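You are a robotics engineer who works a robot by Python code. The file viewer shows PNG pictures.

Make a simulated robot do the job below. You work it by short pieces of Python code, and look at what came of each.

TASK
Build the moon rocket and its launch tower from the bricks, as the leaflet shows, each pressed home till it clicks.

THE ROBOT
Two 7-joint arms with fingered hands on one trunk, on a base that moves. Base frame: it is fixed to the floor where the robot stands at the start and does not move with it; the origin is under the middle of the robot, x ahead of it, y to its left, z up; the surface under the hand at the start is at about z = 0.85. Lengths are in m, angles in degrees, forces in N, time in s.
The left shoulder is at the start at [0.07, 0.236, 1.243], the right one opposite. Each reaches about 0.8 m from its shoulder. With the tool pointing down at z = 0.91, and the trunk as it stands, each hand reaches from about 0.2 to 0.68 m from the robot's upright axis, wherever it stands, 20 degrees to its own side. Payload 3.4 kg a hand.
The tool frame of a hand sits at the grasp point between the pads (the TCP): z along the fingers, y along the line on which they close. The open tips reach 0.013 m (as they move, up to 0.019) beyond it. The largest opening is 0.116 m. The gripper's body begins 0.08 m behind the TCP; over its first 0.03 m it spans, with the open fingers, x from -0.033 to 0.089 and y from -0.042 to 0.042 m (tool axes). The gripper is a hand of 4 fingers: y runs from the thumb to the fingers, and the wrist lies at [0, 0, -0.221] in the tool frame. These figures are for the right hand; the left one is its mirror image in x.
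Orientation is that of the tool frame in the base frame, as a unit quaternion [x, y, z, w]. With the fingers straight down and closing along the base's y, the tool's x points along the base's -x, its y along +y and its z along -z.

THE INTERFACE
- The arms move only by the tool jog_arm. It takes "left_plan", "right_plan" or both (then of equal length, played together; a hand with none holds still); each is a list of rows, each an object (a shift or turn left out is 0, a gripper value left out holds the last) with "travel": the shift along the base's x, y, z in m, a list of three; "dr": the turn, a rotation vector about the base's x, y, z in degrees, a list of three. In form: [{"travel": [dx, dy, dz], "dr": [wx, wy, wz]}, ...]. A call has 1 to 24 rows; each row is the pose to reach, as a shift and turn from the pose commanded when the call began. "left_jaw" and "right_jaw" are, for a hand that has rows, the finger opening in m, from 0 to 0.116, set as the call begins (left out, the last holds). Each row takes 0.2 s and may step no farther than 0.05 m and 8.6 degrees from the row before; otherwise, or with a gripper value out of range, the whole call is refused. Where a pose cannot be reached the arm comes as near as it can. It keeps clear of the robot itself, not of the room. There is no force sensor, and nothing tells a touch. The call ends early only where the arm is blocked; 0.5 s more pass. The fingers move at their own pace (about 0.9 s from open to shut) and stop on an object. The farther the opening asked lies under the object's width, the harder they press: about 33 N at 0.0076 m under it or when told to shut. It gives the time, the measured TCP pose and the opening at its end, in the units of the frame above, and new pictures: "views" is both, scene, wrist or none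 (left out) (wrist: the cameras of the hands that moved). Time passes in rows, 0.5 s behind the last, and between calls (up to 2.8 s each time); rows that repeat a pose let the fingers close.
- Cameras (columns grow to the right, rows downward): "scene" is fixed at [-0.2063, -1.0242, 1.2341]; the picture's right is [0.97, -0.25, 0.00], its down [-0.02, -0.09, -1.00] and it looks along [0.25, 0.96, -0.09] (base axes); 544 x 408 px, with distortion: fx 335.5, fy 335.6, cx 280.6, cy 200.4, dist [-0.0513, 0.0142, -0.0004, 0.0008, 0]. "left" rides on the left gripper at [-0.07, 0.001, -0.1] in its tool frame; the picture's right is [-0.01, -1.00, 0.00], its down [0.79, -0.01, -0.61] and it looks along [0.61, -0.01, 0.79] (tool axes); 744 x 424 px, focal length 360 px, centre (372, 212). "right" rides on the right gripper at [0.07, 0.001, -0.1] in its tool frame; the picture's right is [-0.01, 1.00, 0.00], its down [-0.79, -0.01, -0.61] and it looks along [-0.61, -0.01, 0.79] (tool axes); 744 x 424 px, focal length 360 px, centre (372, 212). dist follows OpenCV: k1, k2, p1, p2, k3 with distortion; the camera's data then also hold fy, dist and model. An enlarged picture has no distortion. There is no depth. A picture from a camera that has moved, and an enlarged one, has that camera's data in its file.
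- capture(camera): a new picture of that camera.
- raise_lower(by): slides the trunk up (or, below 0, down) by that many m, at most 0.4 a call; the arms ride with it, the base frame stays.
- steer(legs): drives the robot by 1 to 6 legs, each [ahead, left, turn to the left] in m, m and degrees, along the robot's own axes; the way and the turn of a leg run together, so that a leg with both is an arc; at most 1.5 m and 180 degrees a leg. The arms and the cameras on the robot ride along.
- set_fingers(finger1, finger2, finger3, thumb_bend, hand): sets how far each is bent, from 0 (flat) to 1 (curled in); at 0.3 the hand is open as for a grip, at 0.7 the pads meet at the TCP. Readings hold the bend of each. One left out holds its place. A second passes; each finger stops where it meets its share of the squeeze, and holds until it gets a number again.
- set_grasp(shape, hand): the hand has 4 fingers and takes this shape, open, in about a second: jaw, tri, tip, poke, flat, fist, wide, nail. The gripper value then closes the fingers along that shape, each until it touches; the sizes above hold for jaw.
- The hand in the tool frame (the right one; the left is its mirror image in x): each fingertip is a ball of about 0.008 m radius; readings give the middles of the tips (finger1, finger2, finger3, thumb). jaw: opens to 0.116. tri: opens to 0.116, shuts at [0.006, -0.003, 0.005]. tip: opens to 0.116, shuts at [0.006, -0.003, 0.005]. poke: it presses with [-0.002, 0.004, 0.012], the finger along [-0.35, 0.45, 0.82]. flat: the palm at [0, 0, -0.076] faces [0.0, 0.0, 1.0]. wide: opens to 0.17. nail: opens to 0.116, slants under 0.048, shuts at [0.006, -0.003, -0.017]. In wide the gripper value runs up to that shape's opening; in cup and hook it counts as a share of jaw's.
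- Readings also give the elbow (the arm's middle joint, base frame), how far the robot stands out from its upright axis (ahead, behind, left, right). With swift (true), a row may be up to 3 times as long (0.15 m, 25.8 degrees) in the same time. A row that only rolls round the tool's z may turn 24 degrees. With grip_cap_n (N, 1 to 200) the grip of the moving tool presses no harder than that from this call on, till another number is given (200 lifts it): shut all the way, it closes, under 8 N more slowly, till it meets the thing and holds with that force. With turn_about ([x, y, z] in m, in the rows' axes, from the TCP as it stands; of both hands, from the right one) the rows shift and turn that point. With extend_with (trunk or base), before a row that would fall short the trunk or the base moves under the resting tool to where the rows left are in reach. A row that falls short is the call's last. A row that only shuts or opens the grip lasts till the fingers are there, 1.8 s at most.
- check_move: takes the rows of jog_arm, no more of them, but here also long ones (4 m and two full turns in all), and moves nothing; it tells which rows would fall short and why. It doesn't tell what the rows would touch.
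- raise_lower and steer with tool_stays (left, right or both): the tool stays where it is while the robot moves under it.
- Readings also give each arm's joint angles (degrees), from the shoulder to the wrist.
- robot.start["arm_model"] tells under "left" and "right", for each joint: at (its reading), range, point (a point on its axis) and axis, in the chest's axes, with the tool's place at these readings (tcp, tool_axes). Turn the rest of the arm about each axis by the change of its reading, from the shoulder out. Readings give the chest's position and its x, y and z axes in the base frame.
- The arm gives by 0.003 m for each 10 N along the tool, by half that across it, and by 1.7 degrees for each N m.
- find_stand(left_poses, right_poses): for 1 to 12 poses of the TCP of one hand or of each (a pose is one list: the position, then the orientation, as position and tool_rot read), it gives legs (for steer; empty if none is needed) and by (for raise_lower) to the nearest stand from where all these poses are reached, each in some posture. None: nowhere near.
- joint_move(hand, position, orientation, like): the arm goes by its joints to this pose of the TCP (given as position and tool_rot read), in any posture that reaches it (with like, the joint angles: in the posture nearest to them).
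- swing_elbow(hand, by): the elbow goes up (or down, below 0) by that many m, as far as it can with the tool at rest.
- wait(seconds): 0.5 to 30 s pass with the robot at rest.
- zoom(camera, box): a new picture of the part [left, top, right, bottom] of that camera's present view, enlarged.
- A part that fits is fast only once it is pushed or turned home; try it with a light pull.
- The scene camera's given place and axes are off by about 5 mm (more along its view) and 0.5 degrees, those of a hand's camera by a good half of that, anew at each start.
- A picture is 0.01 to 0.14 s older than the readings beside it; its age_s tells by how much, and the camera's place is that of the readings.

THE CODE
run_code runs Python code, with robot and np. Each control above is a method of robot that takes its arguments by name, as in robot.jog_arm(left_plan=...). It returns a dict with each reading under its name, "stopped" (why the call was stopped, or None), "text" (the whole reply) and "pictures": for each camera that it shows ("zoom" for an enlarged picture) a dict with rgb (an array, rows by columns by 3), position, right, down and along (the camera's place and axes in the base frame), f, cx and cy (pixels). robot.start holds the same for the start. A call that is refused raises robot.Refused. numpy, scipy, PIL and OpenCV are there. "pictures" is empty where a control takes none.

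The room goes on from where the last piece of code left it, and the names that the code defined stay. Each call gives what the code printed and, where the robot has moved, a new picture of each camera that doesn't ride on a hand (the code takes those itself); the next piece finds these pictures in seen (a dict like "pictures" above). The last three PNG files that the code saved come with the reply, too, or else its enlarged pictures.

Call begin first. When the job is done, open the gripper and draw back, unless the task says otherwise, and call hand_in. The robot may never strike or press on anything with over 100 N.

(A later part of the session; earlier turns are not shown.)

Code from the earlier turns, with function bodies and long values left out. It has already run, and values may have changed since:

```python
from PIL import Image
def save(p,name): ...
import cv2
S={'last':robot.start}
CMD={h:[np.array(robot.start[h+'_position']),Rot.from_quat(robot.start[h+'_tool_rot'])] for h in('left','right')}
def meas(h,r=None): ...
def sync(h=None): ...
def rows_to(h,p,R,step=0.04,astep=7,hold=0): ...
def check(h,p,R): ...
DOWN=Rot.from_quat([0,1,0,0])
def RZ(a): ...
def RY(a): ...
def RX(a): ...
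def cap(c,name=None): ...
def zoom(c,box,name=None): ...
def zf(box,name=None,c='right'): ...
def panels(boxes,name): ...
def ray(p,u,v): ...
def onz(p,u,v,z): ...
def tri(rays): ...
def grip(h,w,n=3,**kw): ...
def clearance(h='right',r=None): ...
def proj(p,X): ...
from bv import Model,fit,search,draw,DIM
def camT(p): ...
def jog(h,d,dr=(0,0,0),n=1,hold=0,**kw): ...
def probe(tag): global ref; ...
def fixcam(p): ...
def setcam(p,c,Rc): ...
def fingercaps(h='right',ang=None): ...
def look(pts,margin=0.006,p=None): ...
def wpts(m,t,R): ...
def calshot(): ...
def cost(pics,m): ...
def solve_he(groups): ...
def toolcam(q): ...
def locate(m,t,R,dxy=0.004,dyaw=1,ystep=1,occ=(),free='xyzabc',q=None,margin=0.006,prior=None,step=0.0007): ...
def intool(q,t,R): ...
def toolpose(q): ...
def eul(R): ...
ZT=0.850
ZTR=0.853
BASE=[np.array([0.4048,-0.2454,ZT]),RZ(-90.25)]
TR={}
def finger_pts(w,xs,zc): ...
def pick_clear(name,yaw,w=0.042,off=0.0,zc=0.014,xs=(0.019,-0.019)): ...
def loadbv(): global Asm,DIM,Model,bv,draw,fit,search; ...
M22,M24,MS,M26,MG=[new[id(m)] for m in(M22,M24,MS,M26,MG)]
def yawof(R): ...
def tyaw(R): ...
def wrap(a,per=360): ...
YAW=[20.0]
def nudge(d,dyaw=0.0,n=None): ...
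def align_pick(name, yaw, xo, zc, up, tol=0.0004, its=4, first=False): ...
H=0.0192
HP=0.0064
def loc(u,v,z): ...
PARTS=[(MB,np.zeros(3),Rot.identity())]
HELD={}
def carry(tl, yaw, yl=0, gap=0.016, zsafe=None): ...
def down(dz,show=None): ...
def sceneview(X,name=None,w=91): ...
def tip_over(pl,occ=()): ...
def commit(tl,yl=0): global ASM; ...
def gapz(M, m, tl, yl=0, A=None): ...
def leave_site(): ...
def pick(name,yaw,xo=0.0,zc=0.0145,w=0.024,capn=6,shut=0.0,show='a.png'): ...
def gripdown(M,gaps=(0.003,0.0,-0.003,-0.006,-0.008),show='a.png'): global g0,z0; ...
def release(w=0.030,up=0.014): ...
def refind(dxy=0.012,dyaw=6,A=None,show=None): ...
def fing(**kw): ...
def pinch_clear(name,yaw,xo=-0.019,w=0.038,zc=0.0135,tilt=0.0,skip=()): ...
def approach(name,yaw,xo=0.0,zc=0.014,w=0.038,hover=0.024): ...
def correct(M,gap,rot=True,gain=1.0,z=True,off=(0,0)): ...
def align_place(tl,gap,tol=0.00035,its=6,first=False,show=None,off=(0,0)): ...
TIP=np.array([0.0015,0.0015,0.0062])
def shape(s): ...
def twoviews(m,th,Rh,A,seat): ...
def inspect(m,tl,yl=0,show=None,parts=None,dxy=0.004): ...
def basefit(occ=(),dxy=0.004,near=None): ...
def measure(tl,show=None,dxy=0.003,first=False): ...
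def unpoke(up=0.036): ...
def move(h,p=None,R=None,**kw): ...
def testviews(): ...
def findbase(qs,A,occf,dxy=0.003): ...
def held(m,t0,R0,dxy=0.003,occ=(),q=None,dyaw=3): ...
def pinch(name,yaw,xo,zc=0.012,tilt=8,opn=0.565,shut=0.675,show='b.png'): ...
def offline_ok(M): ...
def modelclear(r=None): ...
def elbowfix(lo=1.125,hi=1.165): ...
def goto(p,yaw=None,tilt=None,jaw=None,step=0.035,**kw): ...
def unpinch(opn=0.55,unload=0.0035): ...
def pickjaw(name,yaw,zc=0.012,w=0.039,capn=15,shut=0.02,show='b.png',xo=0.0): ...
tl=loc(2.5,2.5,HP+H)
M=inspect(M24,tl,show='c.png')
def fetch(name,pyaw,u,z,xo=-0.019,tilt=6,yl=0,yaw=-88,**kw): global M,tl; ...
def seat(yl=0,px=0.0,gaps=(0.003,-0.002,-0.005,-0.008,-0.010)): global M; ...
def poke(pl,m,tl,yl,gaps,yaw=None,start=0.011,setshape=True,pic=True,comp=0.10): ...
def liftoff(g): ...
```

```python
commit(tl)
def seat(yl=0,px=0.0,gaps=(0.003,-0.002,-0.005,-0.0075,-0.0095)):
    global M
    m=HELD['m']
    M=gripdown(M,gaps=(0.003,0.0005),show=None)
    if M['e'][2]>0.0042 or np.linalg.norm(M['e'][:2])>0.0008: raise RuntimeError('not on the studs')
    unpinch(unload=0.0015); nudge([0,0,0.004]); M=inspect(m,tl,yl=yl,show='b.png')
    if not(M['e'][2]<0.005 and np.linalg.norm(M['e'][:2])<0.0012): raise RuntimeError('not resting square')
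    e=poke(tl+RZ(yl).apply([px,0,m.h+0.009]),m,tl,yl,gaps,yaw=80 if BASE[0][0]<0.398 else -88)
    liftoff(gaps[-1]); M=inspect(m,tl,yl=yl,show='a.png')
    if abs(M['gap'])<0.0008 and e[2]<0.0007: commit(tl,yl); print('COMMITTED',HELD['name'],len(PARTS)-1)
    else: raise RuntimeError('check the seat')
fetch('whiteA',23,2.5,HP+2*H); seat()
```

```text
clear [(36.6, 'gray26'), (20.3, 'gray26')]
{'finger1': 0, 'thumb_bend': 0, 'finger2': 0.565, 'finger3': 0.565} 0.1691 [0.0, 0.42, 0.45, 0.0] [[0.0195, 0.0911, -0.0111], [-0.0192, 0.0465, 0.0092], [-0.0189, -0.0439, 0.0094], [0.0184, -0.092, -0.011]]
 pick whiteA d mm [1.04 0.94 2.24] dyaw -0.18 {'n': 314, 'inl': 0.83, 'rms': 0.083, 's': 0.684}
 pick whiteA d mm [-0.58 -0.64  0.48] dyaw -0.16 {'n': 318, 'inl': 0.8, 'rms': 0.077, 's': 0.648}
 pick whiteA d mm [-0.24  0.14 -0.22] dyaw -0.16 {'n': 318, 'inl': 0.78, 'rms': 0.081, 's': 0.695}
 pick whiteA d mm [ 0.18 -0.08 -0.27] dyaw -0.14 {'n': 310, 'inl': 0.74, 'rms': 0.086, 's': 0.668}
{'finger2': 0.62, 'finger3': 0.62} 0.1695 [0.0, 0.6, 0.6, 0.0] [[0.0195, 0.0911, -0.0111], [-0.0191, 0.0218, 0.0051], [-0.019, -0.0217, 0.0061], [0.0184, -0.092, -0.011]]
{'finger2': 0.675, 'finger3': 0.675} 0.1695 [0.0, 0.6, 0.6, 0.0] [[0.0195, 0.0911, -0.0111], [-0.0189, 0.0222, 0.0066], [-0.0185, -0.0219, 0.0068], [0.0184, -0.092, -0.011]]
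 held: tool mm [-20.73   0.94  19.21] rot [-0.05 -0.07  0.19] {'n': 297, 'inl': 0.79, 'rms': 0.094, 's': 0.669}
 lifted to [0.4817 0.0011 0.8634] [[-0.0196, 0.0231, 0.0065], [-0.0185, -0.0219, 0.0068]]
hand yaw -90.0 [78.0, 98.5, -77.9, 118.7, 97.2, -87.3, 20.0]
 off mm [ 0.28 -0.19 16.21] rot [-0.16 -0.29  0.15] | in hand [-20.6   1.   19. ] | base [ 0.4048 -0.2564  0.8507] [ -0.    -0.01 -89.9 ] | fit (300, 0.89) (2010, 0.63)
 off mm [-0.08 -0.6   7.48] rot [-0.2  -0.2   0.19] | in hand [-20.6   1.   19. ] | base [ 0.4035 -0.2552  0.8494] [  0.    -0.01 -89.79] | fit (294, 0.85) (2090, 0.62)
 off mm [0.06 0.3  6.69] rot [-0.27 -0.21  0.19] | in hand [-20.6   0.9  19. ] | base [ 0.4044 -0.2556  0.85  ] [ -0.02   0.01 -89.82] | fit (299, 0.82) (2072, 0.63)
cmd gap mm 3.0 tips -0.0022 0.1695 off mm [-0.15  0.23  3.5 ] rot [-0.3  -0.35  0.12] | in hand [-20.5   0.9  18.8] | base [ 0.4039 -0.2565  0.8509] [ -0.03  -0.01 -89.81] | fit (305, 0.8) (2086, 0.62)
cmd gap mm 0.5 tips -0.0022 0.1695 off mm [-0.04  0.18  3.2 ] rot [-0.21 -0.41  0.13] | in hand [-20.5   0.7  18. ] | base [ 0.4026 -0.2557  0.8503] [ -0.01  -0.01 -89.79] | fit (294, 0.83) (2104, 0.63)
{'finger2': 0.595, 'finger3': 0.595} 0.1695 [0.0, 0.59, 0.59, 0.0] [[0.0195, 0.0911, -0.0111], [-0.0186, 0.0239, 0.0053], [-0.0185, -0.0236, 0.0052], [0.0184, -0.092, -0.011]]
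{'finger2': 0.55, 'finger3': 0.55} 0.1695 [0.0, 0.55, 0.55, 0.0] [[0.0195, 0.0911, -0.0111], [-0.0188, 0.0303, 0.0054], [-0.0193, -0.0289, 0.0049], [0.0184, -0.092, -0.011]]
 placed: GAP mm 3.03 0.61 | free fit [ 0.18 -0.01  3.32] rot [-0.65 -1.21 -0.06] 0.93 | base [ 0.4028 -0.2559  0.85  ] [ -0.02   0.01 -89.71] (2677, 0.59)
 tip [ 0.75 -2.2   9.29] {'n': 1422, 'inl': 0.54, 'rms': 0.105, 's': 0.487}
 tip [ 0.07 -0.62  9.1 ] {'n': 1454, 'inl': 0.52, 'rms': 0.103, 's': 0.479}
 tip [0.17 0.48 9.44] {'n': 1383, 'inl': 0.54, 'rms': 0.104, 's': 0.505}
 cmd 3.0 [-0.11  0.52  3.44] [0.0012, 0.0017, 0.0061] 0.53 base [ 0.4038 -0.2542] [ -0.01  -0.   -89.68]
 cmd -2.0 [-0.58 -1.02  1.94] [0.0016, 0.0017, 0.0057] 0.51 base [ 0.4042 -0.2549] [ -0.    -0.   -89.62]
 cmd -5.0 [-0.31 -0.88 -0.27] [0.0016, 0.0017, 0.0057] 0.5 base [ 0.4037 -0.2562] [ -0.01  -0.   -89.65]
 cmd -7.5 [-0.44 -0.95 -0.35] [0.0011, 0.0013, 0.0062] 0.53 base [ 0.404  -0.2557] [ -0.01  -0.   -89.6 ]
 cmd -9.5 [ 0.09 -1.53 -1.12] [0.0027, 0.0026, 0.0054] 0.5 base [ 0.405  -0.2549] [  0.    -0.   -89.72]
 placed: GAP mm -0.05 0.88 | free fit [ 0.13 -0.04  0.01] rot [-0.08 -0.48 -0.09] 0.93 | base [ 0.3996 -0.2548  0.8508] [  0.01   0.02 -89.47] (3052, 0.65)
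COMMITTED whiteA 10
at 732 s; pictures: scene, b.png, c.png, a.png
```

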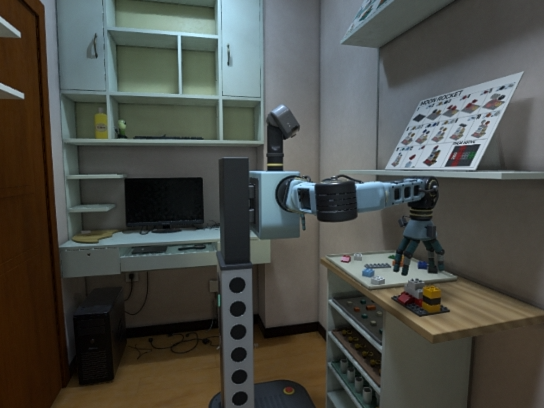

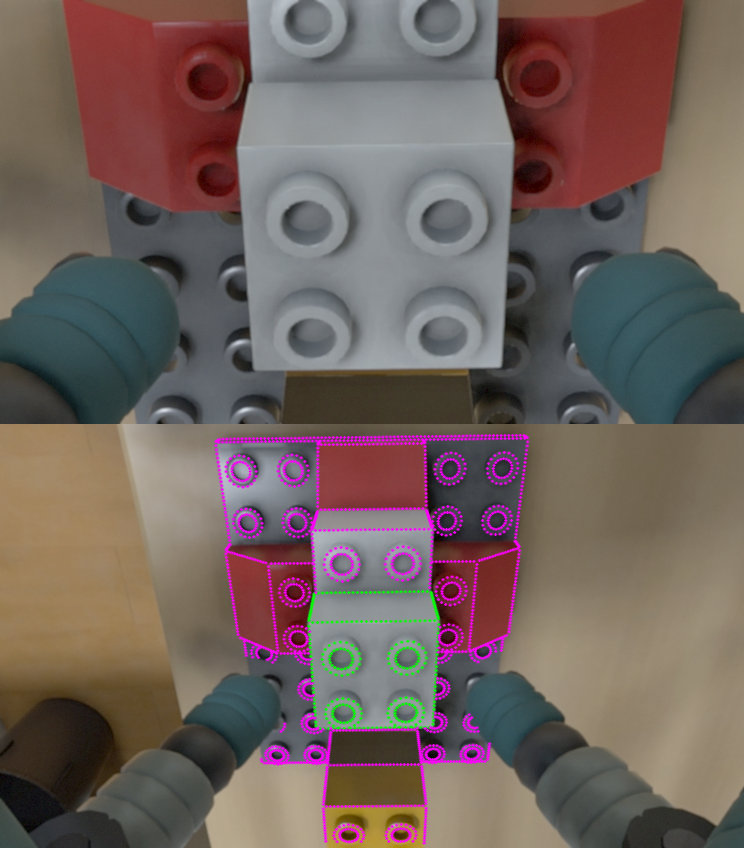

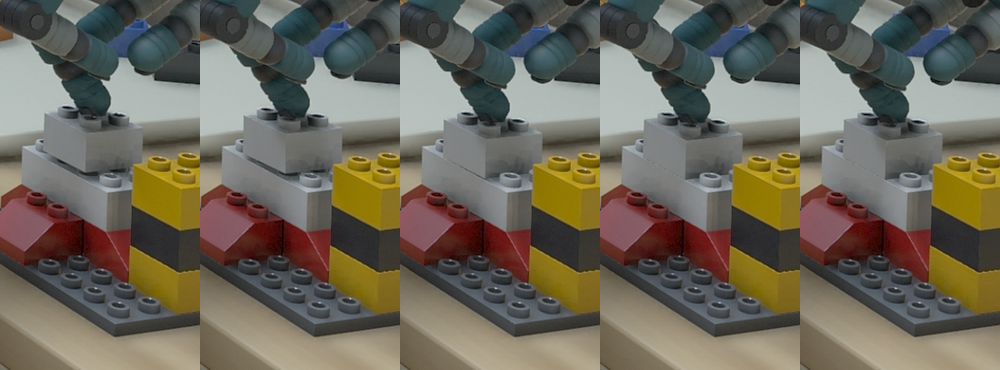

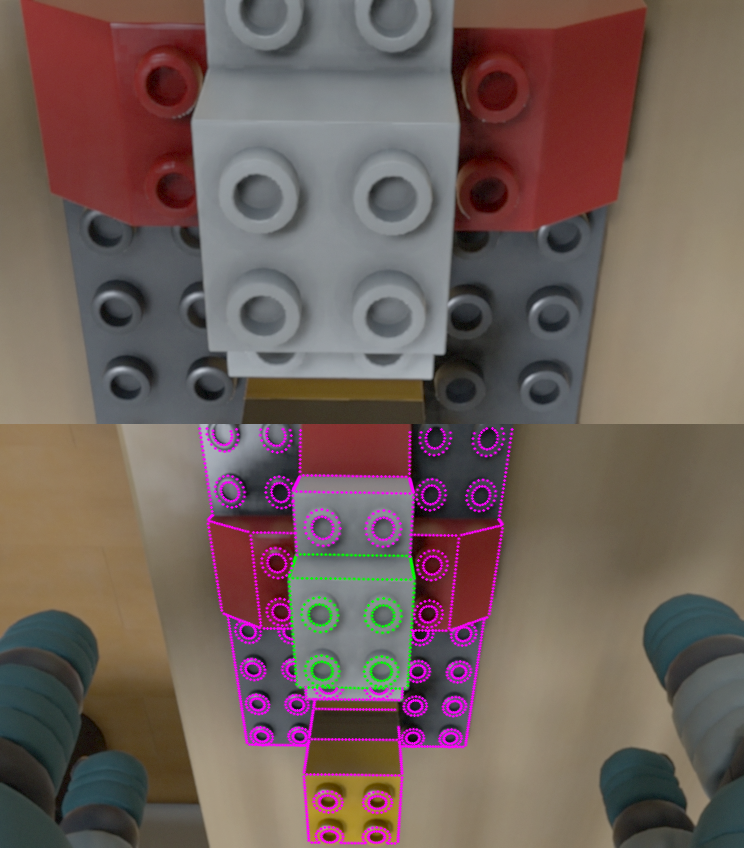

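```python
leave_site(); grip('right',0.05,grip_cap_n=18)
goto([0.45,-0.04,0.912],-33,6); fing(finger1=0,thumb_bend=0,finger2=0.575,finger3=0.575)
q,t,R=approach('blackB',-33,xo=-0.019,zc=0.013,w=None,hover=0.03)
p=fixcam(cap('right')); q=look(np.array([[0.60,-0.06,0.853],[0.665,0.05,0.87],[0.665,-0.06,0.87],[0.60,0.05,0.853]]),0.0,p)
im=draw(q,[tuple(TR['blackB']),tuple(TR['blue'])])
for x_,z_,c in((0.650,0.853,(255,0,0)),(0.658,0.866,(0,0,255))):
    for u,v in proj(q,np.array([[x_,y,z_] for y in np.arange(-0.08,0.08,0.004)])): cv2.circle(im,(int(u),int(v)),1,c,-1)
Image.fromarray(im).save('a.png'); print(S['last']['right_fingertips'],S['last']['chest position'],clearance())
for k in('blackB','blue'):
    for xo in(-0.019,-0.021,-0.023): print(k,xo,pinch_clear(k,-33,xo,w=0.036,zc=0.013,tilt=6))
```

```text
{'finger1': 0, 'thumb_bend': 0, 'finger2': 0.575, 'finger3': 0.575} 0.1427 [0.26, 0.57, 0.57, 0.13] [[0.0191, 0.0699, -0.0006], [-0.0189, 0.027, 0.0047], [-0.0195, -0.0262, 0.0049], [0.0185, -0.0866, -0.008]]
 pick blackB d mm [-0.39 -0.19  2.64] dyaw -0.19 {'n': 318, 'inl': 0.82, 'rms': 0.078, 's': 0.703}
 pick blackB d mm [-0.09  0.16  0.14] dyaw -0.13 {'n': 318, 'inl': 0.84, 'rms': 0.079, 's': 0.662}
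[[0.0197, 0.0934, -0.0126], [-0.0189, 0.027, 0.0047], [-0.0195, -0.0262, 0.0049], [0.018, -0.091, -0.0113]] [0.0524, 0.1899, 1.1518] 0.019
blackB -0.019 [(1.5, 'rim'), (12.7, 'rim')]
blackB -0.021 [(3.1, 'rim'), (13.3, 'rim')]
blackB -0.023 [(1.8, 'blue'), (14.0, 'rim')]
blue -0.019 [(0.8, 'rim'), (5.9, 'yellowA')]
blue -0.021 [(2.3, 'rim'), (4.8, 'yellowA')]
blue -0.023 [(3.9, 'rim'), (3.8, 'yellowA')]
at 747 s; pictures: scene, a.png
```

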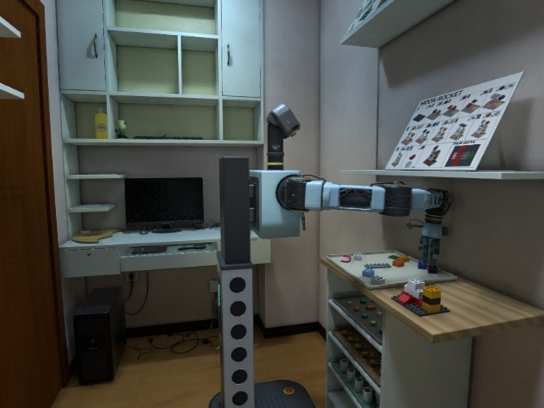

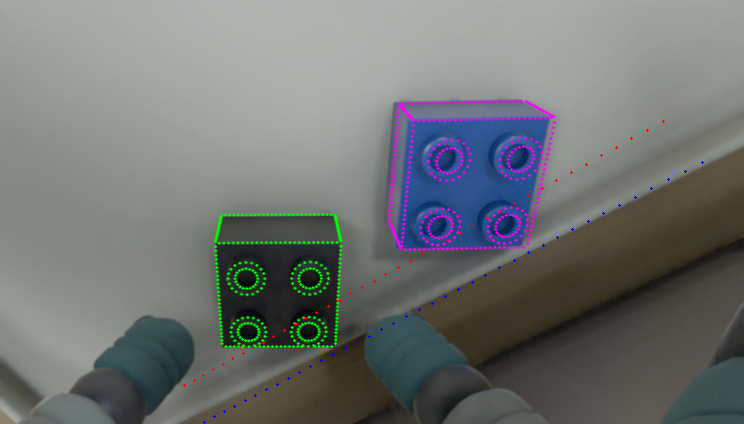

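```python
def pinch2(name,xo,zc,hover,show='b.png',shut=0.675):
    m=TR[name][0]
    align_pick(name,YAW[0],xo,zc,hover,its=2,tol=0.0005); nudge([0,0,-hover],n=6)
    q,t,R=align_pick(name,YAW[0],xo,zc,0,its=3,tol=0.0007); a,b=intool(q,t,R)
    fing(finger2=0.62,finger3=0.62); fing(finger2=shut,finger3=shut); S['last']=robot.wait(seconds=0.6)
    nudge([0,0,0.014],n=4); a,b,q,t,R=held(m,a+[0,0,0.002],b); print(' lifted to',t,S['last']['right_fingertips'][1:3])
    if show: draw(q,[(m,t,R)],show)
    HELD.clear(); HELD.update(m=m,t=a,R=b,name=name)
    if t[2]>ZTR+0.006: TR.pop(name)
    else: raise RuntimeError('not lifted')
def bring(u,z,yaw=-88,yl=0):
    global tl,M
    tl=loc(u,2.5,z); carry(tl,yaw,yl=yl,gap=0.018)
    M=align_place(tl,0.016,tol=0.0008,first=True,its=2); correct(M,0.0068,rot=False)
    M=align_place(tl,0.0066,tol=0.0005,show='a.png',its=4)
pinch2('blackB',-0.021,0.013,0.028); bring(6.5,HP+3*H)
```

```text
pick blackB d mm [-1.75  1.25 -1.65] dyaw -0.13 {'n': 318, 'inl': 0.84, 'rms': 0.079, 's': 0.724}
 pick blackB d mm [-0.05 -0.09 -0.61] dyaw 0.25 {'n': 318, 'inl': 0.86, 'rms': 0.08, 's': 0.668}
 pick blackB d mm [ 0.79  0.18 -0.63] dyaw 0.43 {'n': 310, 'inl': 0.87, 'rms': 0.078, 's': 0.67}
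 pick blackB d mm [0.18 0.29 0.02] dyaw -0.07 {'n': 310, 'inl': 0.86, 'rms': 0.078, 's': 0.676}
{'finger2': 0.62, 'finger3': 0.62} 0.1697 [0.0, 0.6, 0.61, 0.13] [[0.0197, 0.0934, -0.0126], [-0.0193, 0.0219, 0.0048], [-0.0194, -0.0225, 0.0052], [0.018, -0.091, -0.0113]]
{'finger2': 0.675, 'finger3': 0.675} 0.1697 [0.0, 0.6, 0.6, 0.13] [[0.0197, 0.0934, -0.0126], [-0.0186, 0.0222, 0.0065], [-0.0194, -0.0223, 0.007], [0.018, -0.091, -0.0113]]
 held: tool mm [-22.44   0.17  20.16] rot [-0.15  0.13 89.72] {'n': 293, 'inl': 0.81, 'rms': 0.086, 's': 0.623}
 lifted to [ 0.6296 -0.0272  0.8648] [[-0.0186, 0.0222, 0.0065], [-0.0194, -0.0223, 0.007]]
hand yaw -89.2 [80.4, 101.0, -77.9, 109.6, 98.4, -91.4, 8.3]
 off mm [-1.67 -1.27 16.73] rot [-0.45 -0.37 -0.08] | in hand [-22.2   0.2  19.8] | base [ 0.4    -0.2558  0.8507] [  0.     0.02 -89.68] | fit (294, 0.77) (1630, 0.72)
 off mm [ 0.44 -0.03 16.31] rot [ 0.1  -0.04 -0.11] | in hand [-22.2   0.2  19.8] | base [ 0.4002 -0.2542  0.8506] [ -0.     0.   -89.43] | fit (296, 0.76) (1602, 0.71)
 off mm [0.39 0.19 6.89] rot [ 0.09  0.03 -0.05] | in hand [-22.2   0.2  19.8] | base [ 0.3996 -0.2552  0.8511] [ -0.02   0.02 -89.5 ] | fit (298, 0.75) (1604, 0.73)
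at 770 s; pictures: scene, b.png, a.png
```

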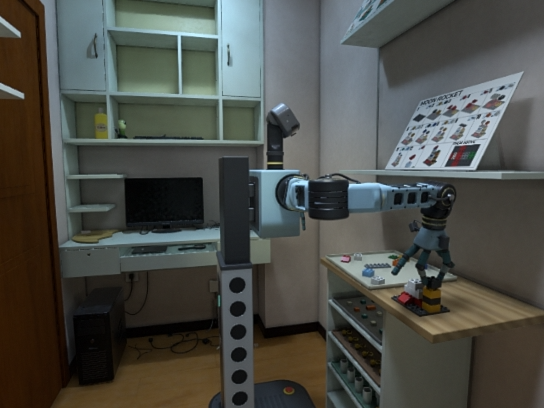

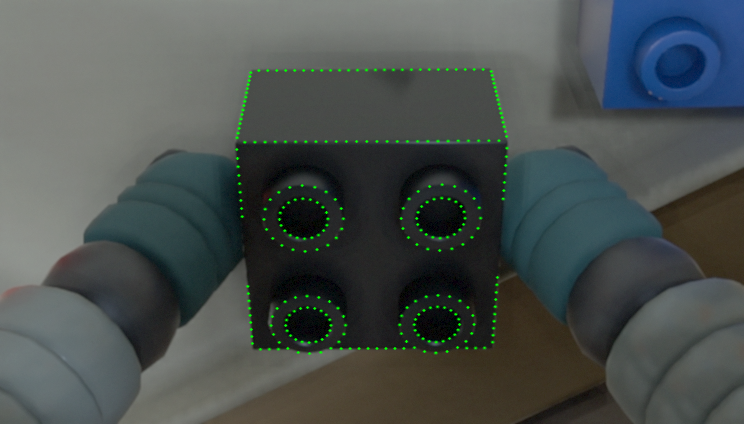

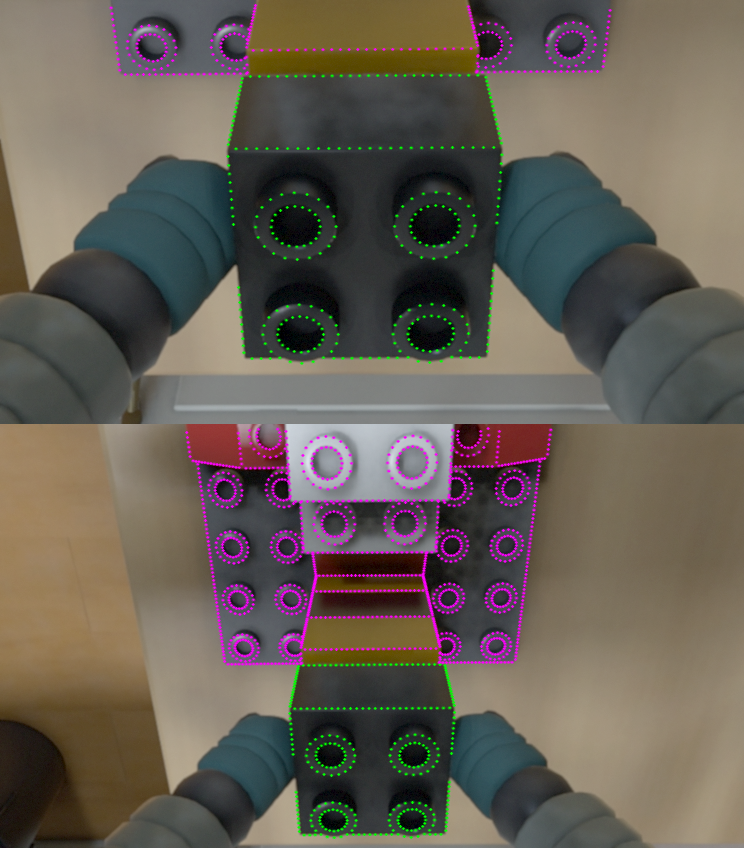

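```python
def fing(**kw):
    r=robot.set_fingers(hand='right',**kw); S['last']=r; return r
seat()
```

```text
cmd gap mm 3.0 tips -0.0026 0.1697 off mm [ 0.37 -0.08  2.99] rot [ 0.12 -0.06 -0.06] | in hand [-22.2   0.2  19.8] | base [ 0.4003 -0.2554  0.8507] [ -0.     0.01 -89.49] | fit (294, 0.81) (1605, 0.74)
cmd gap mm 0.5 tips -0.0026 0.1697 off mm [0.28 0.08 2.31] rot [ 0.12 -0.1  -0.05] | in hand [-22.2   0.2  19.4] | base [ 0.3993 -0.2553  0.8507] [ -0.01   0.02 -89.56] | fit (299, 0.73) (1573, 0.73)
 placed: GAP mm 2.55 0.76 | free fit [0.3  0.12 2.4 ] rot [ 0.26 -0.69  0.01] 0.78 | base [ 0.4009 -0.2561  0.8503] [ -0.02   0.01 -89.5 ] (1723, 0.75)
 tip [ 0.55 -0.18  9.81] {'n': 1047, 'inl': 0.69, 'rms': 0.099, 's': 0.637}
 cmd 3.0 [0.66 0.41 3.52] [0.0007, -0.0003, 0.0062] 0.7 base [ 0.3994 -0.2544] [ -0.01   0.   -89.48]
 cmd -2.0 [ 0.44 -1.22  1.78] [0.0005, 0.0026, 0.0056] 0.7 base [ 0.3985 -0.2549] [ -0.01  -0.01 -89.46]
 cmd -5.0 [ 0.54 -1.25 -0.59] [0.0005, 0.0026, 0.0056] 0.7 base [ 0.4006 -0.2558] [ -0.01   0.   -89.49]
 cmd -7.5 [ 0.42 -1.18 -0.72] [0.0005, 0.0026, 0.0056] 0.7 base [ 0.3997 -0.2545] [ -0.     0.01 -89.55]
 cmd -9.5 [ 0.24 -1.19 -0.53] [0.0005, 0.0026, 0.0056] 0.72 base [ 0.3996 -0.2547] [ -0.     0.01 -89.58]
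 placed: GAP mm -0.92 0.77 | free fit [-0.08  0.05 -0.56] rot [-0.04 -0.37 -0.16] 0.76 | base [ 0.3968 -0.2551  0.85  ] [ -0.03  -0.01 -90.62] (1425, 0.71)
Traceback (most recent call last):
  File "code84", line 3, in <module>
    seat()
    ~~~~^^
  File "code81", line 12, in seat
    else: raise RuntimeError('check the seat')
          ^^^^^^^^^^^^^^^^^^^^^^^^^^^^^^^^^^^^
RuntimeError: check the seat
at 789 s; pictures: scene, b.png, c.png, a.png
```

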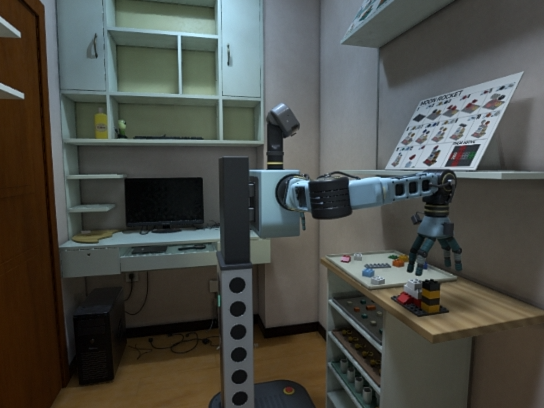

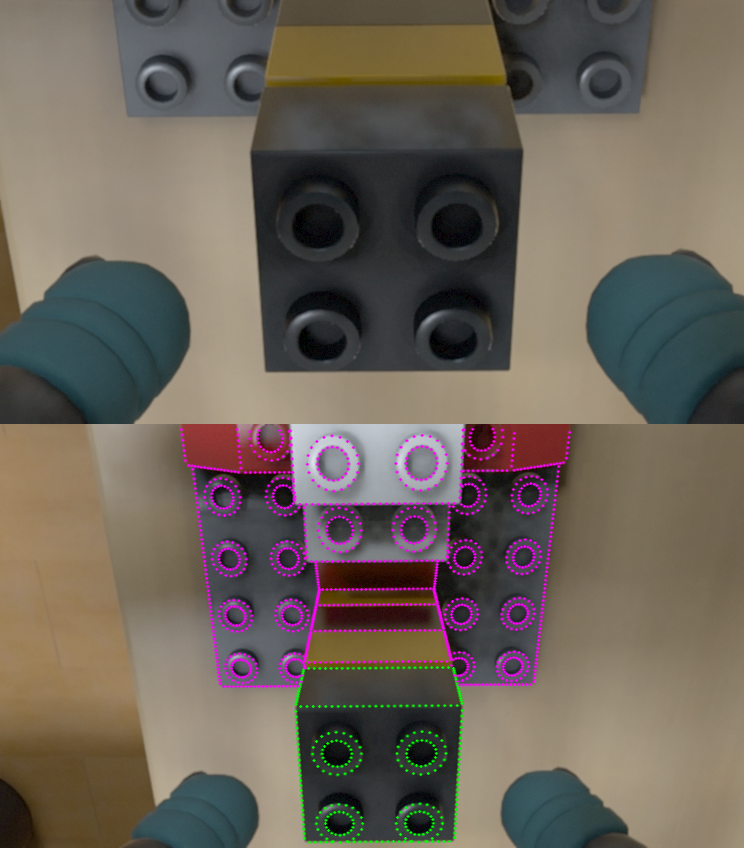

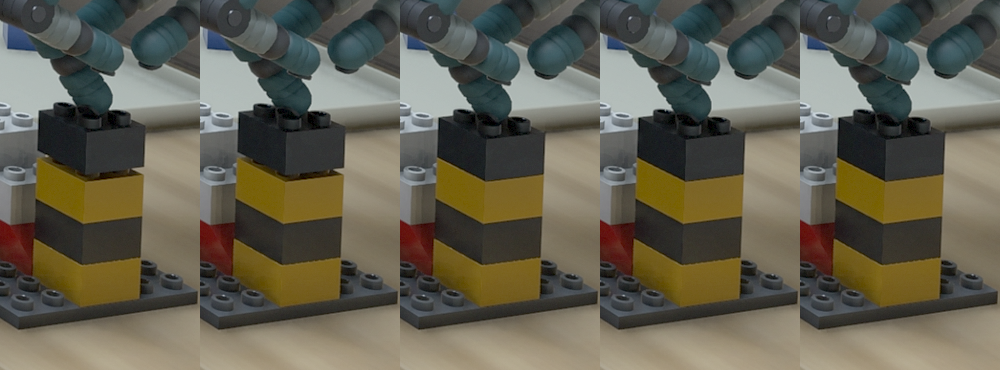

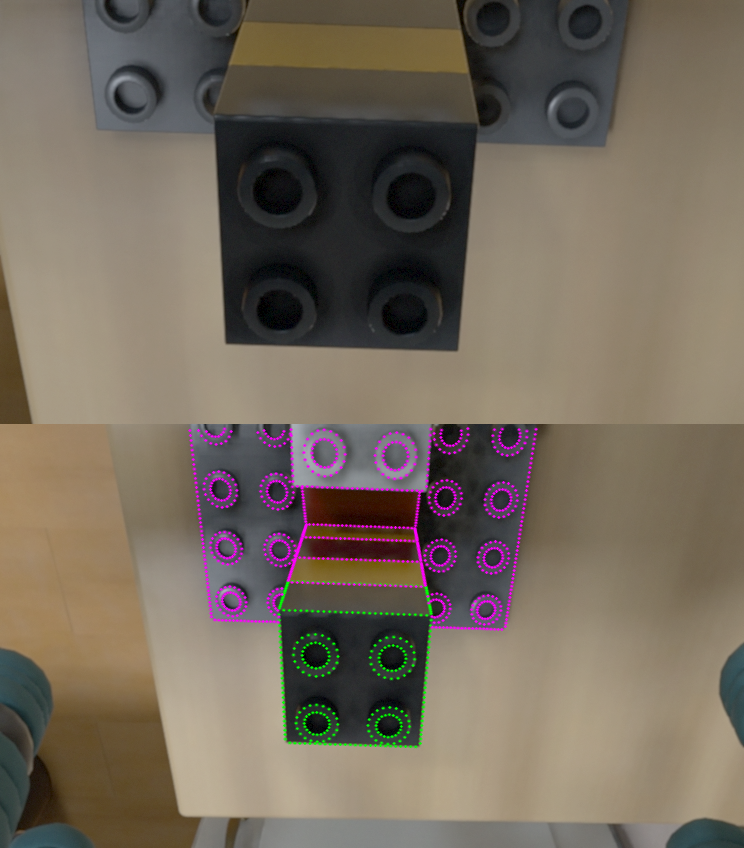

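```python
commit(tl)
def seat(yl=0,px=0.0,gaps=(0.003,-0.002,-0.005,-0.0075,-0.0095)):
    global M
    m=HELD['m']
    M=gripdown(M,gaps=(0.003,0.0005),show=None)
    if M['e'][2]>0.0042 or np.linalg.norm(M['e'][:2])>0.0009: raise RuntimeError('not on the studs')
    unpinch(unload=0.0015); nudge([0,0,0.004]); M=inspect(m,tl,yl=yl,show='b.png')
    if not(M['e'][2]<0.005 and np.linalg.norm(M['e'][:2])<0.0012): raise RuntimeError('not resting square')
    e=poke(tl+RZ(yl).apply([px,0,m.h+0.009]),m,tl,yl,gaps,yaw=80 if BASE[0][0]<0.394 else -88)
    liftoff(gaps[-1]); M=inspect(m,tl,yl=yl,show='a.png')
    if -0.0015<M['gap']<0.0007 and e[2]<0.0007: commit(tl,yl); print('COMMITTED',HELD['name'],len(PARTS)-1)
    else: raise RuntimeError('check the seat')
leave_site(); grip('right',0.05)
goto([0.45,-0.04,0.912],-33,6); fing(finger1=0,thumb_bend=0,finger2=0.575,finger3=0.575)
approach('blue',-32,xo=-0.0215,zc=0.013,w=None,hover=0.028); print(S['last']['right_fingertips'],clearance())
pinch2('blue',-0.0215,0.013,0.028); bring(2.5,HP+3*H)
```

```text
pick blue d mm [-0.78 -0.92  1.6 ] dyaw -0.37 {'n': 318, 'inl': 0.81, 'rms': 0.08, 's': 0.738}
 pick blue d mm [-0.22  0.02  0.52] dyaw 0.11 {'n': 318, 'inl': 0.81, 'rms': 0.082, 's': 0.754}
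[[0.019, 0.0917, -0.0108], [-0.0187, 0.0266, 0.0055], [-0.0188, -0.0263, 0.0051], [0.019, -0.0923, -0.0123]] 0.02
 pick blue d mm [-0.22  0.03  0.52] dyaw 0.11 {'n': 318, 'inl': 0.84, 'rms': 0.083, 's': 0.754}
 pick blue d mm [-0.23  0.3   0.45] dyaw 0.25 {'n': 310, 'inl': 0.88, 'rms': 0.094, 's': 0.487}
 held: tool mm [-22.7    0.5   19.44] rot [-0.17 -0.25 90.47] {'n': 293, 'inl': 0.87, 'rms': 0.09, 's': 0.696}
 lifted to [0.6296 0.0268 0.8641] [[-0.0193, 0.0222, 0.0072], [-0.0189, -0.0215, 0.0069]]
hand yaw -91.1 [82.7, 99.7, -79.7, 120.5, 98.1, -90.0, 22.1]
 off mm [-1.09 -2.38 17.47] rot [-0.04 -0.38  0.09] | in hand [-22.5   0.6  19.1] | base [ 0.3964 -0.2557  0.8511] [  0.    -0.   -90.76] | fit (298, 0.92) (1762, 0.66)
 off mm [-0.4   0.45 15.64] rot [-0.08 -0.29  0.1 ] | in hand [-22.5   0.6  19.1] | base [ 0.3966 -0.2554  0.8502] [ -0.02   0.   -90.86] | fit (293, 0.91) (1760, 0.62)
 off mm [0.42 0.38 6.58] rot [-0.   -0.38  0.08] | in hand [-22.5   0.6  19.1] | base [ 0.3977 -0.2561  0.8507] [  0.01   0.   -90.73] | fit (295, 0.93) (1763, 0.64)
 off mm [0.31 0.5  6.44] rot [-0.   -0.37  0.11] | in hand [-22.5   0.6  19.1] | base [ 0.3976 -0.2561  0.8507] [  0.    -0.   -90.78] | fit (294, 0.93) (1767, 0.62)
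 off mm [-0.08 -0.41  6.44] rot [-0.   -0.37  0.06] | in hand [-22.4   0.6  19.1] | base [ 0.3978 -0.2564  0.8519] [  0.01   0.01 -90.76] | fit (303, 0.93) (1795, 0.65)
at 827 s; pictures: scene, b.png, a.png
```

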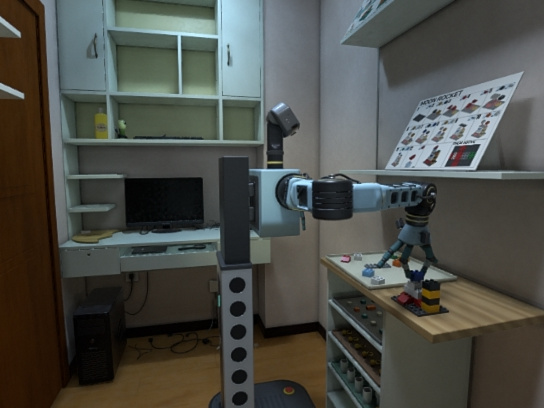

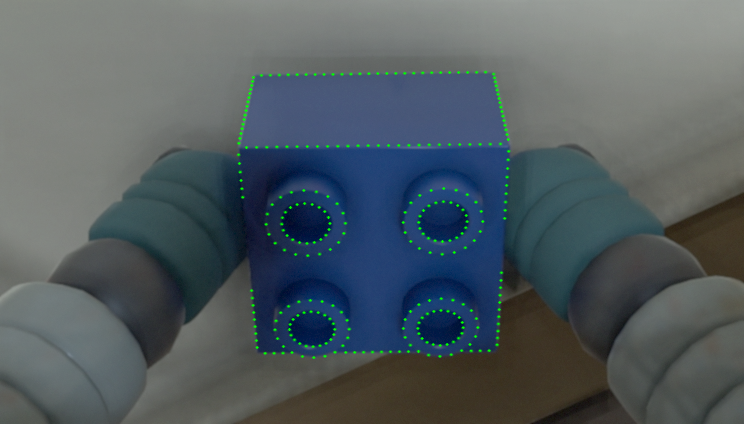

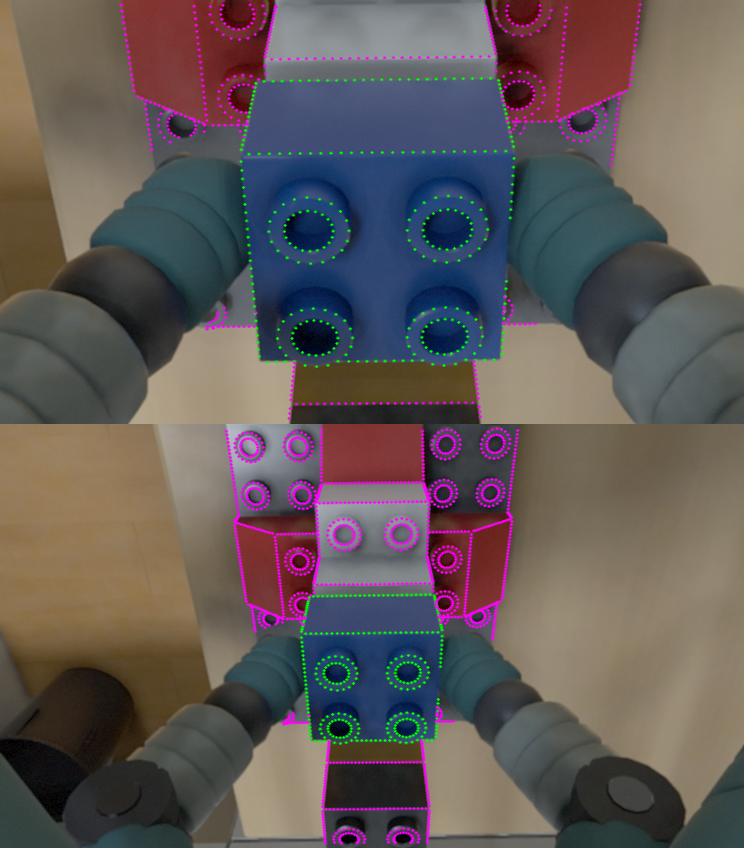

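```python
seat()
```

```text
cmd gap mm 3.0 tips -0.0023 0.1692 off mm [ 0.14 -0.02  3.57] rot [ 0.   -1.67 -0.01] | in hand [-22.8   0.6  18.9] | base [ 0.398  -0.2559  0.8512] [  0.01  -0.   -90.69] | fit (302, 0.91) (1801, 0.65)
cmd gap mm 0.5 tips -0.0023 0.1692 off mm [ 0.23 -0.1   3.02] rot [ 0.09 -1.7  -0.03] | in hand [-22.8   0.6  18.4] | base [ 0.3966 -0.2561  0.8497] [  0.02   0.   -90.6 ] | fit (304, 0.91) (1791, 0.63)
 placed: GAP mm 2.15 0.73 | free fit [0.18 0.09 3.17] rot [ 0.1  -1.83  0.08] 0.85 | base [ 0.3969 -0.2555  0.8501] [ -0.02   0.   -90.7 ] (2504, 0.57)
 tip [ 0.17 -1.12  9.62] {'n': 1317, 'inl': 0.59, 'rms': 0.102, 's': 0.576}
 tip [ 0.15 -0.4   9.67] {'n': 1270, 'inl': 0.57, 'rms': 0.099, 's': 0.605}
 cmd 3.0 [-0.2  -0.34  3.5 ] [0.0017, 0.0011, 0.0059] 0.53 base [ 0.397  -0.2557] [ -0.    -0.   -90.53]
 cmd -2.0 [-1.17 -1.47  1.67] [0.0011, 0.0024, 0.005] 0.51 base [ 0.3975 -0.2557] [  0.01  -0.   -90.64]
 cmd -5.0 [-0.5  -1.21 -0.29] [0.0011, 0.0024, 0.005] 0.51 base [ 0.3966 -0.2551] [ -0.01  -0.   -90.65]
 cmd -7.5 [-0.37 -1.65 -0.5 ] [0.0011, 0.0024, 0.005] 0.52 base [ 0.3977 -0.2554] [  0.01  -0.   -90.66]
 cmd -9.5 [-0.31 -1.76 -0.63] [0.0011, 0.0024, 0.005] 0.5 base [ 0.3977 -0.2555] [  0.    -0.   -90.68]
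 placed: GAP mm -0.13 0.8 | free fit [ 0.07  0.13 -0.08] rot [-0.04 -0.34 -0.07] 0.84 | base [ 0.3902 -0.2553  0.8495] [ -0.03   0.   -90.02] (2709, 0.61)
COMMITTED blue 12
at 847 s; pictures: scene, b.png, c.png, a.png
```

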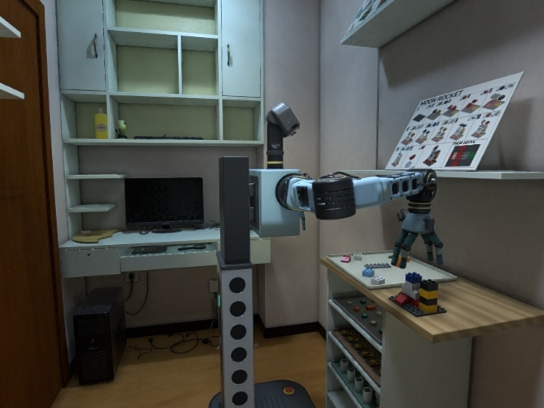

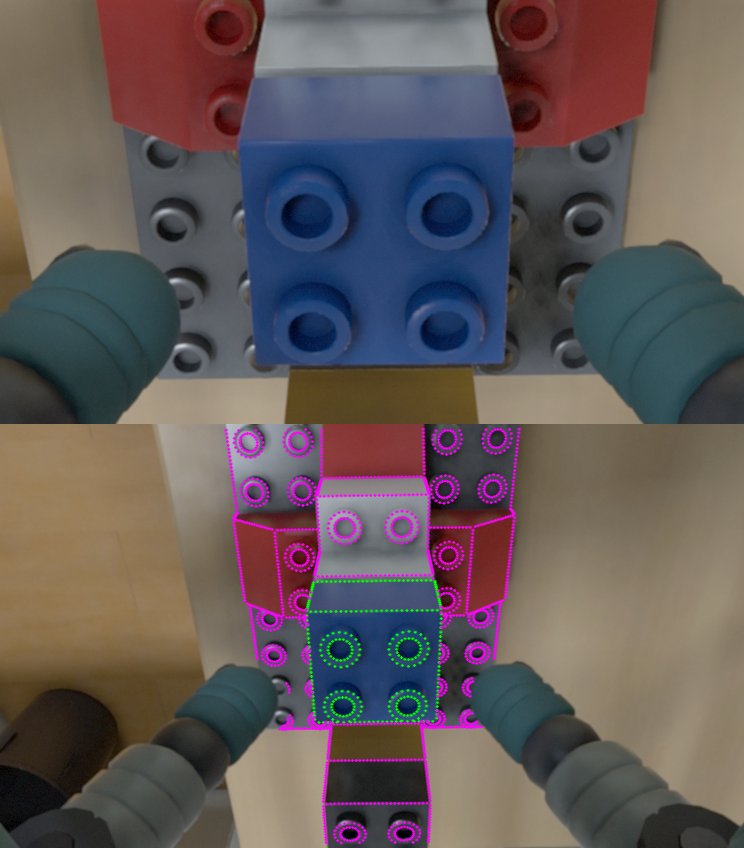

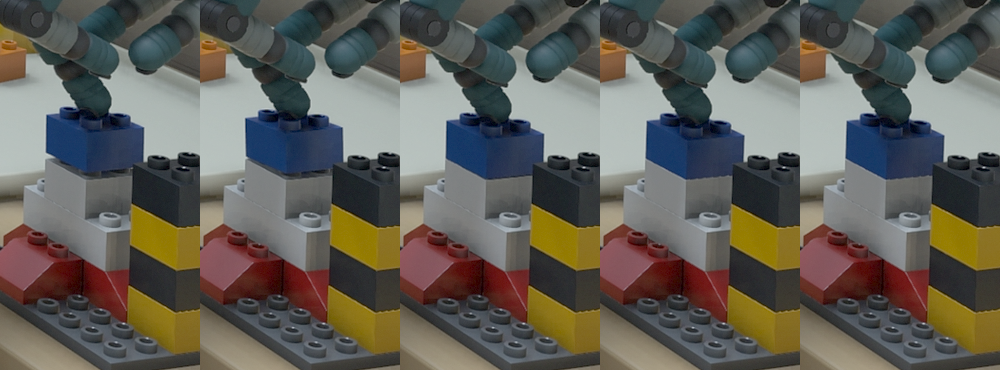

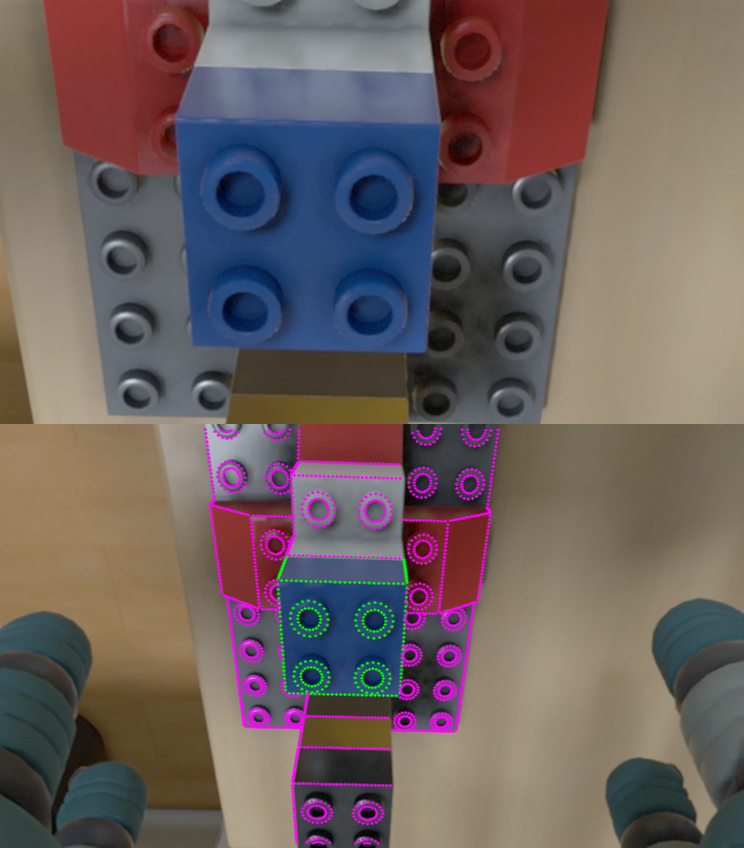

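```python
def liftoff(g):
    ty=CMD['right'][1].apply([0,1,0])
    jog('right',np.array([0,0,-g+0.001])+0.38*(-g)*ty,n=22); nudge([0,0,0.025],n=4); shape('jaw')
def seat(yl=0,px=0.0,gaps=(0.003,-0.002,-0.005,-0.007,-0.009)):
    global M
    m=HELD['m']
    M=gripdown(M,gaps=(0.003,0.0005),show=None)
    if M['e'][2]>0.0042 or np.linalg.norm(M['e'][:2])>0.0009: raise RuntimeError('not on the studs')
    unpinch(unload=0.0015); nudge([0,0,0.004]); M=inspect(m,tl,yl=yl,show='b.png')
    if not(M['e'][2]<0.005 and np.linalg.norm(M['e'][:2])<0.0012): raise RuntimeError('not resting square')
    e=poke(tl+RZ(yl).apply([px,0,m.h+0.009]),m,tl,yl,gaps,yaw=80 if BASE[0][0]<0.397 else -88)
    liftoff(gaps[-1]); M=inspect(m,tl,yl=yl,show='a.png')
    if -0.0015<M['gap']<0.0007 and e[2]<0.0007: commit(tl,yl); print('COMMITTED',HELD['name'],len(PARTS)-1)
    else: raise RuntimeError('check the seat')
leave_site(); grip('right',0.05)
pinch('yellowA',-10,-0.019,tilt=6,opn=0.57); print(S['last']['right_elbow'],clearance()); bring(6.5,HP+4*H)
```

```text
clear [(6.9, 'green'), (11.3, 'orange')]
 pick yellowA d mm [-3.48 -3.3   2.34] dyaw 0.06 {'n': 318, 'inl': 0.84, 'rms': 0.077, 's': 0.756}
 pick yellowA d mm [ 0.46  0.53 -0.08] dyaw 0.18 {'n': 318, 'inl': 0.81, 'rms': 0.07, 's': 0.745}
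 pick yellowA d mm [ 0.55  0.36 -0.18] dyaw 0.17 {'n': 318, 'inl': 0.84, 'rms': 0.073, 's': 0.747}
 pick yellowA d mm [0.07 0.36 0.4 ] dyaw 0.06 {'n': 310, 'inl': 0.89, 'rms': 0.08, 's': 0.684}
 held: tool mm [-20.34   0.25  19.29] rot [0.08 0.06 0.  ] {'n': 294, 'inl': 0.83, 'rms': 0.086, 's': 0.685}
 lifted to [0.6212 0.1289 0.8634] [[-0.019, 0.0223, 0.0069], [-0.0193, -0.0214, 0.0069]]
[0.3926, -0.0697, 1.128] 0.031
hand yaw -90.0 [79.2, 102.9, -74.2, 110.6, 99.9, -93.5, 8.4]
 off mm [-0.6  -0.51 15.97] rot [-0.33 -0.1   0.19] | in hand [-20.6   0.3  19.6] | base [ 0.3917 -0.2551  0.8501] [ -0.01   0.02 -90.1 ] | fit (293, 0.9) (1462, 0.65)
 off mm [ 0.61 -0.12  6.28] rot [-0.17 -0.23  0.18] | in hand [-20.6   0.3  19.5] | base [ 0.3903 -0.2549  0.8507] [ -0.01  -0.   -90.06] | fit (295, 0.89) (1463, 0.66)
 off mm [-0.15 -0.02  6.57] rot [-0.23 -0.21  0.18] | in hand [-20.6   0.3  19.6] | base [ 0.3899 -0.2546  0.8511] [ -0.01   0.   -89.98] | fit (300, 0.88) (1430, 0.68)
at 890 s; pictures: scene, b.png, a.png
```

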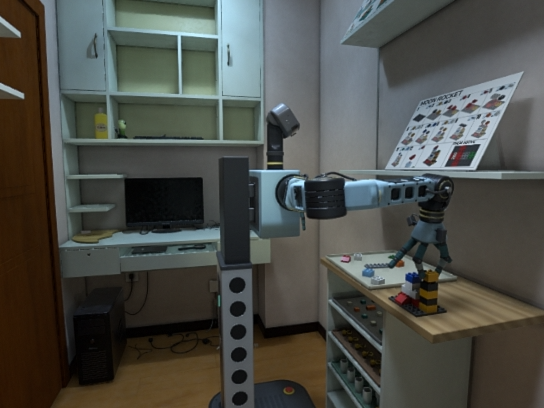

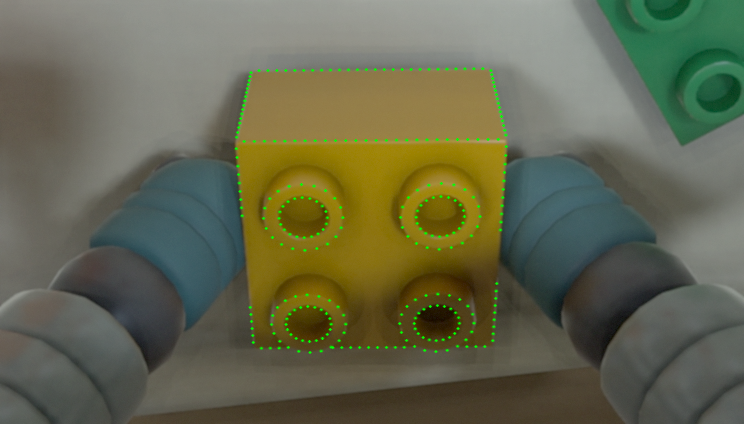

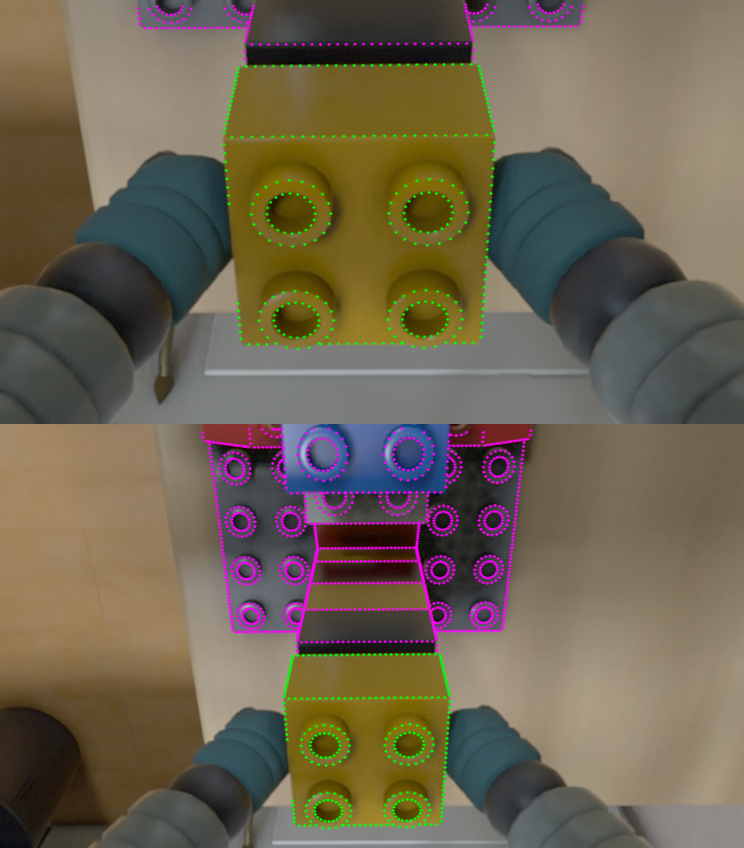

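```python
seat()
```

```text
cmd gap mm 3.0 tips -0.0024 0.1691 off mm [0.34 0.03 3.26] rot [-0.3  -0.16  0.25] | in hand [-20.7   0.4  19.5] | base [ 0.3913 -0.2548  0.8508] [ -0.     0.   -90.22] | fit (296, 0.9) (1476, 0.66)
cmd gap mm 0.5 tips -0.0024 0.1691 off mm [-0.04  0.11  2.7 ] rot [-0.29 -0.25  0.19] | in hand [-20.4   0.3  19.1] | base [ 0.3894 -0.255   0.8507] [ -0.01   0.01 -90.08] | fit (299, 0.86) (1538, 0.64)
 placed: GAP mm 2.36 0.82 | free fit [0.23 0.01 2.54] rot [-0.4  -0.77 -0.01] 0.88 | base [ 0.3895 -0.2552  0.8493] [ -0.01   0.01 -89.99] (1597, 0.65)
 tip [-0.82 -0.46  9.28] {'n': 1243, 'inl': 0.54, 'rms': 0.097, 's': 0.561}
 tip [-0.54  0.06  9.47] {'n': 1183, 'inl': 0.57, 'rms': 0.097, 's': 0.618}
 cmd 3.0 [-0.52 -0.26  3.66] [0.0012, 0.001, 0.0051] 0.54 base [ 0.3904 -0.2554] [ -0.    -0.   -90.08]
 cmd -2.0 [-1.62 -0.26  1.42] [0.0014, 0.0021, 0.0055] 0.53 base [ 0.3896 -0.2547] [  0.01  -0.01 -90.05]
 cmd -5.0 [-0.24  0.4   0.07] [0.0008, 0.0018, 0.0061] 0.52 base [ 0.391  -0.2552] [  0.02  -0.01 -90.04]
 cmd -7.0 [-0.49  0.23 -0.13] [0.0012, 0.0013, 0.0055] 0.54 base [ 0.3911 -0.2552] [  0.02  -0.01 -90.04]
 cmd -9.0 [-0.52  0.26 -0.41] [0.0012, 0.0013, 0.0055] 0.55 base [ 0.3896 -0.2549] [ -0.     0.   -89.97]
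 placed: GAP mm 0.46 0.38 | free fit [-0.67  0.95 -0.72] rot [ 0.33  0.73 -0.28] 0.87 | base [ 0.3928 -0.2547  0.8494] [  0.01  -0.07 -89.7 ] (2689, 0.62)
COMMITTED yellowA 13
at 921 s; pictures: scene, b.png, c.png, a.png
```

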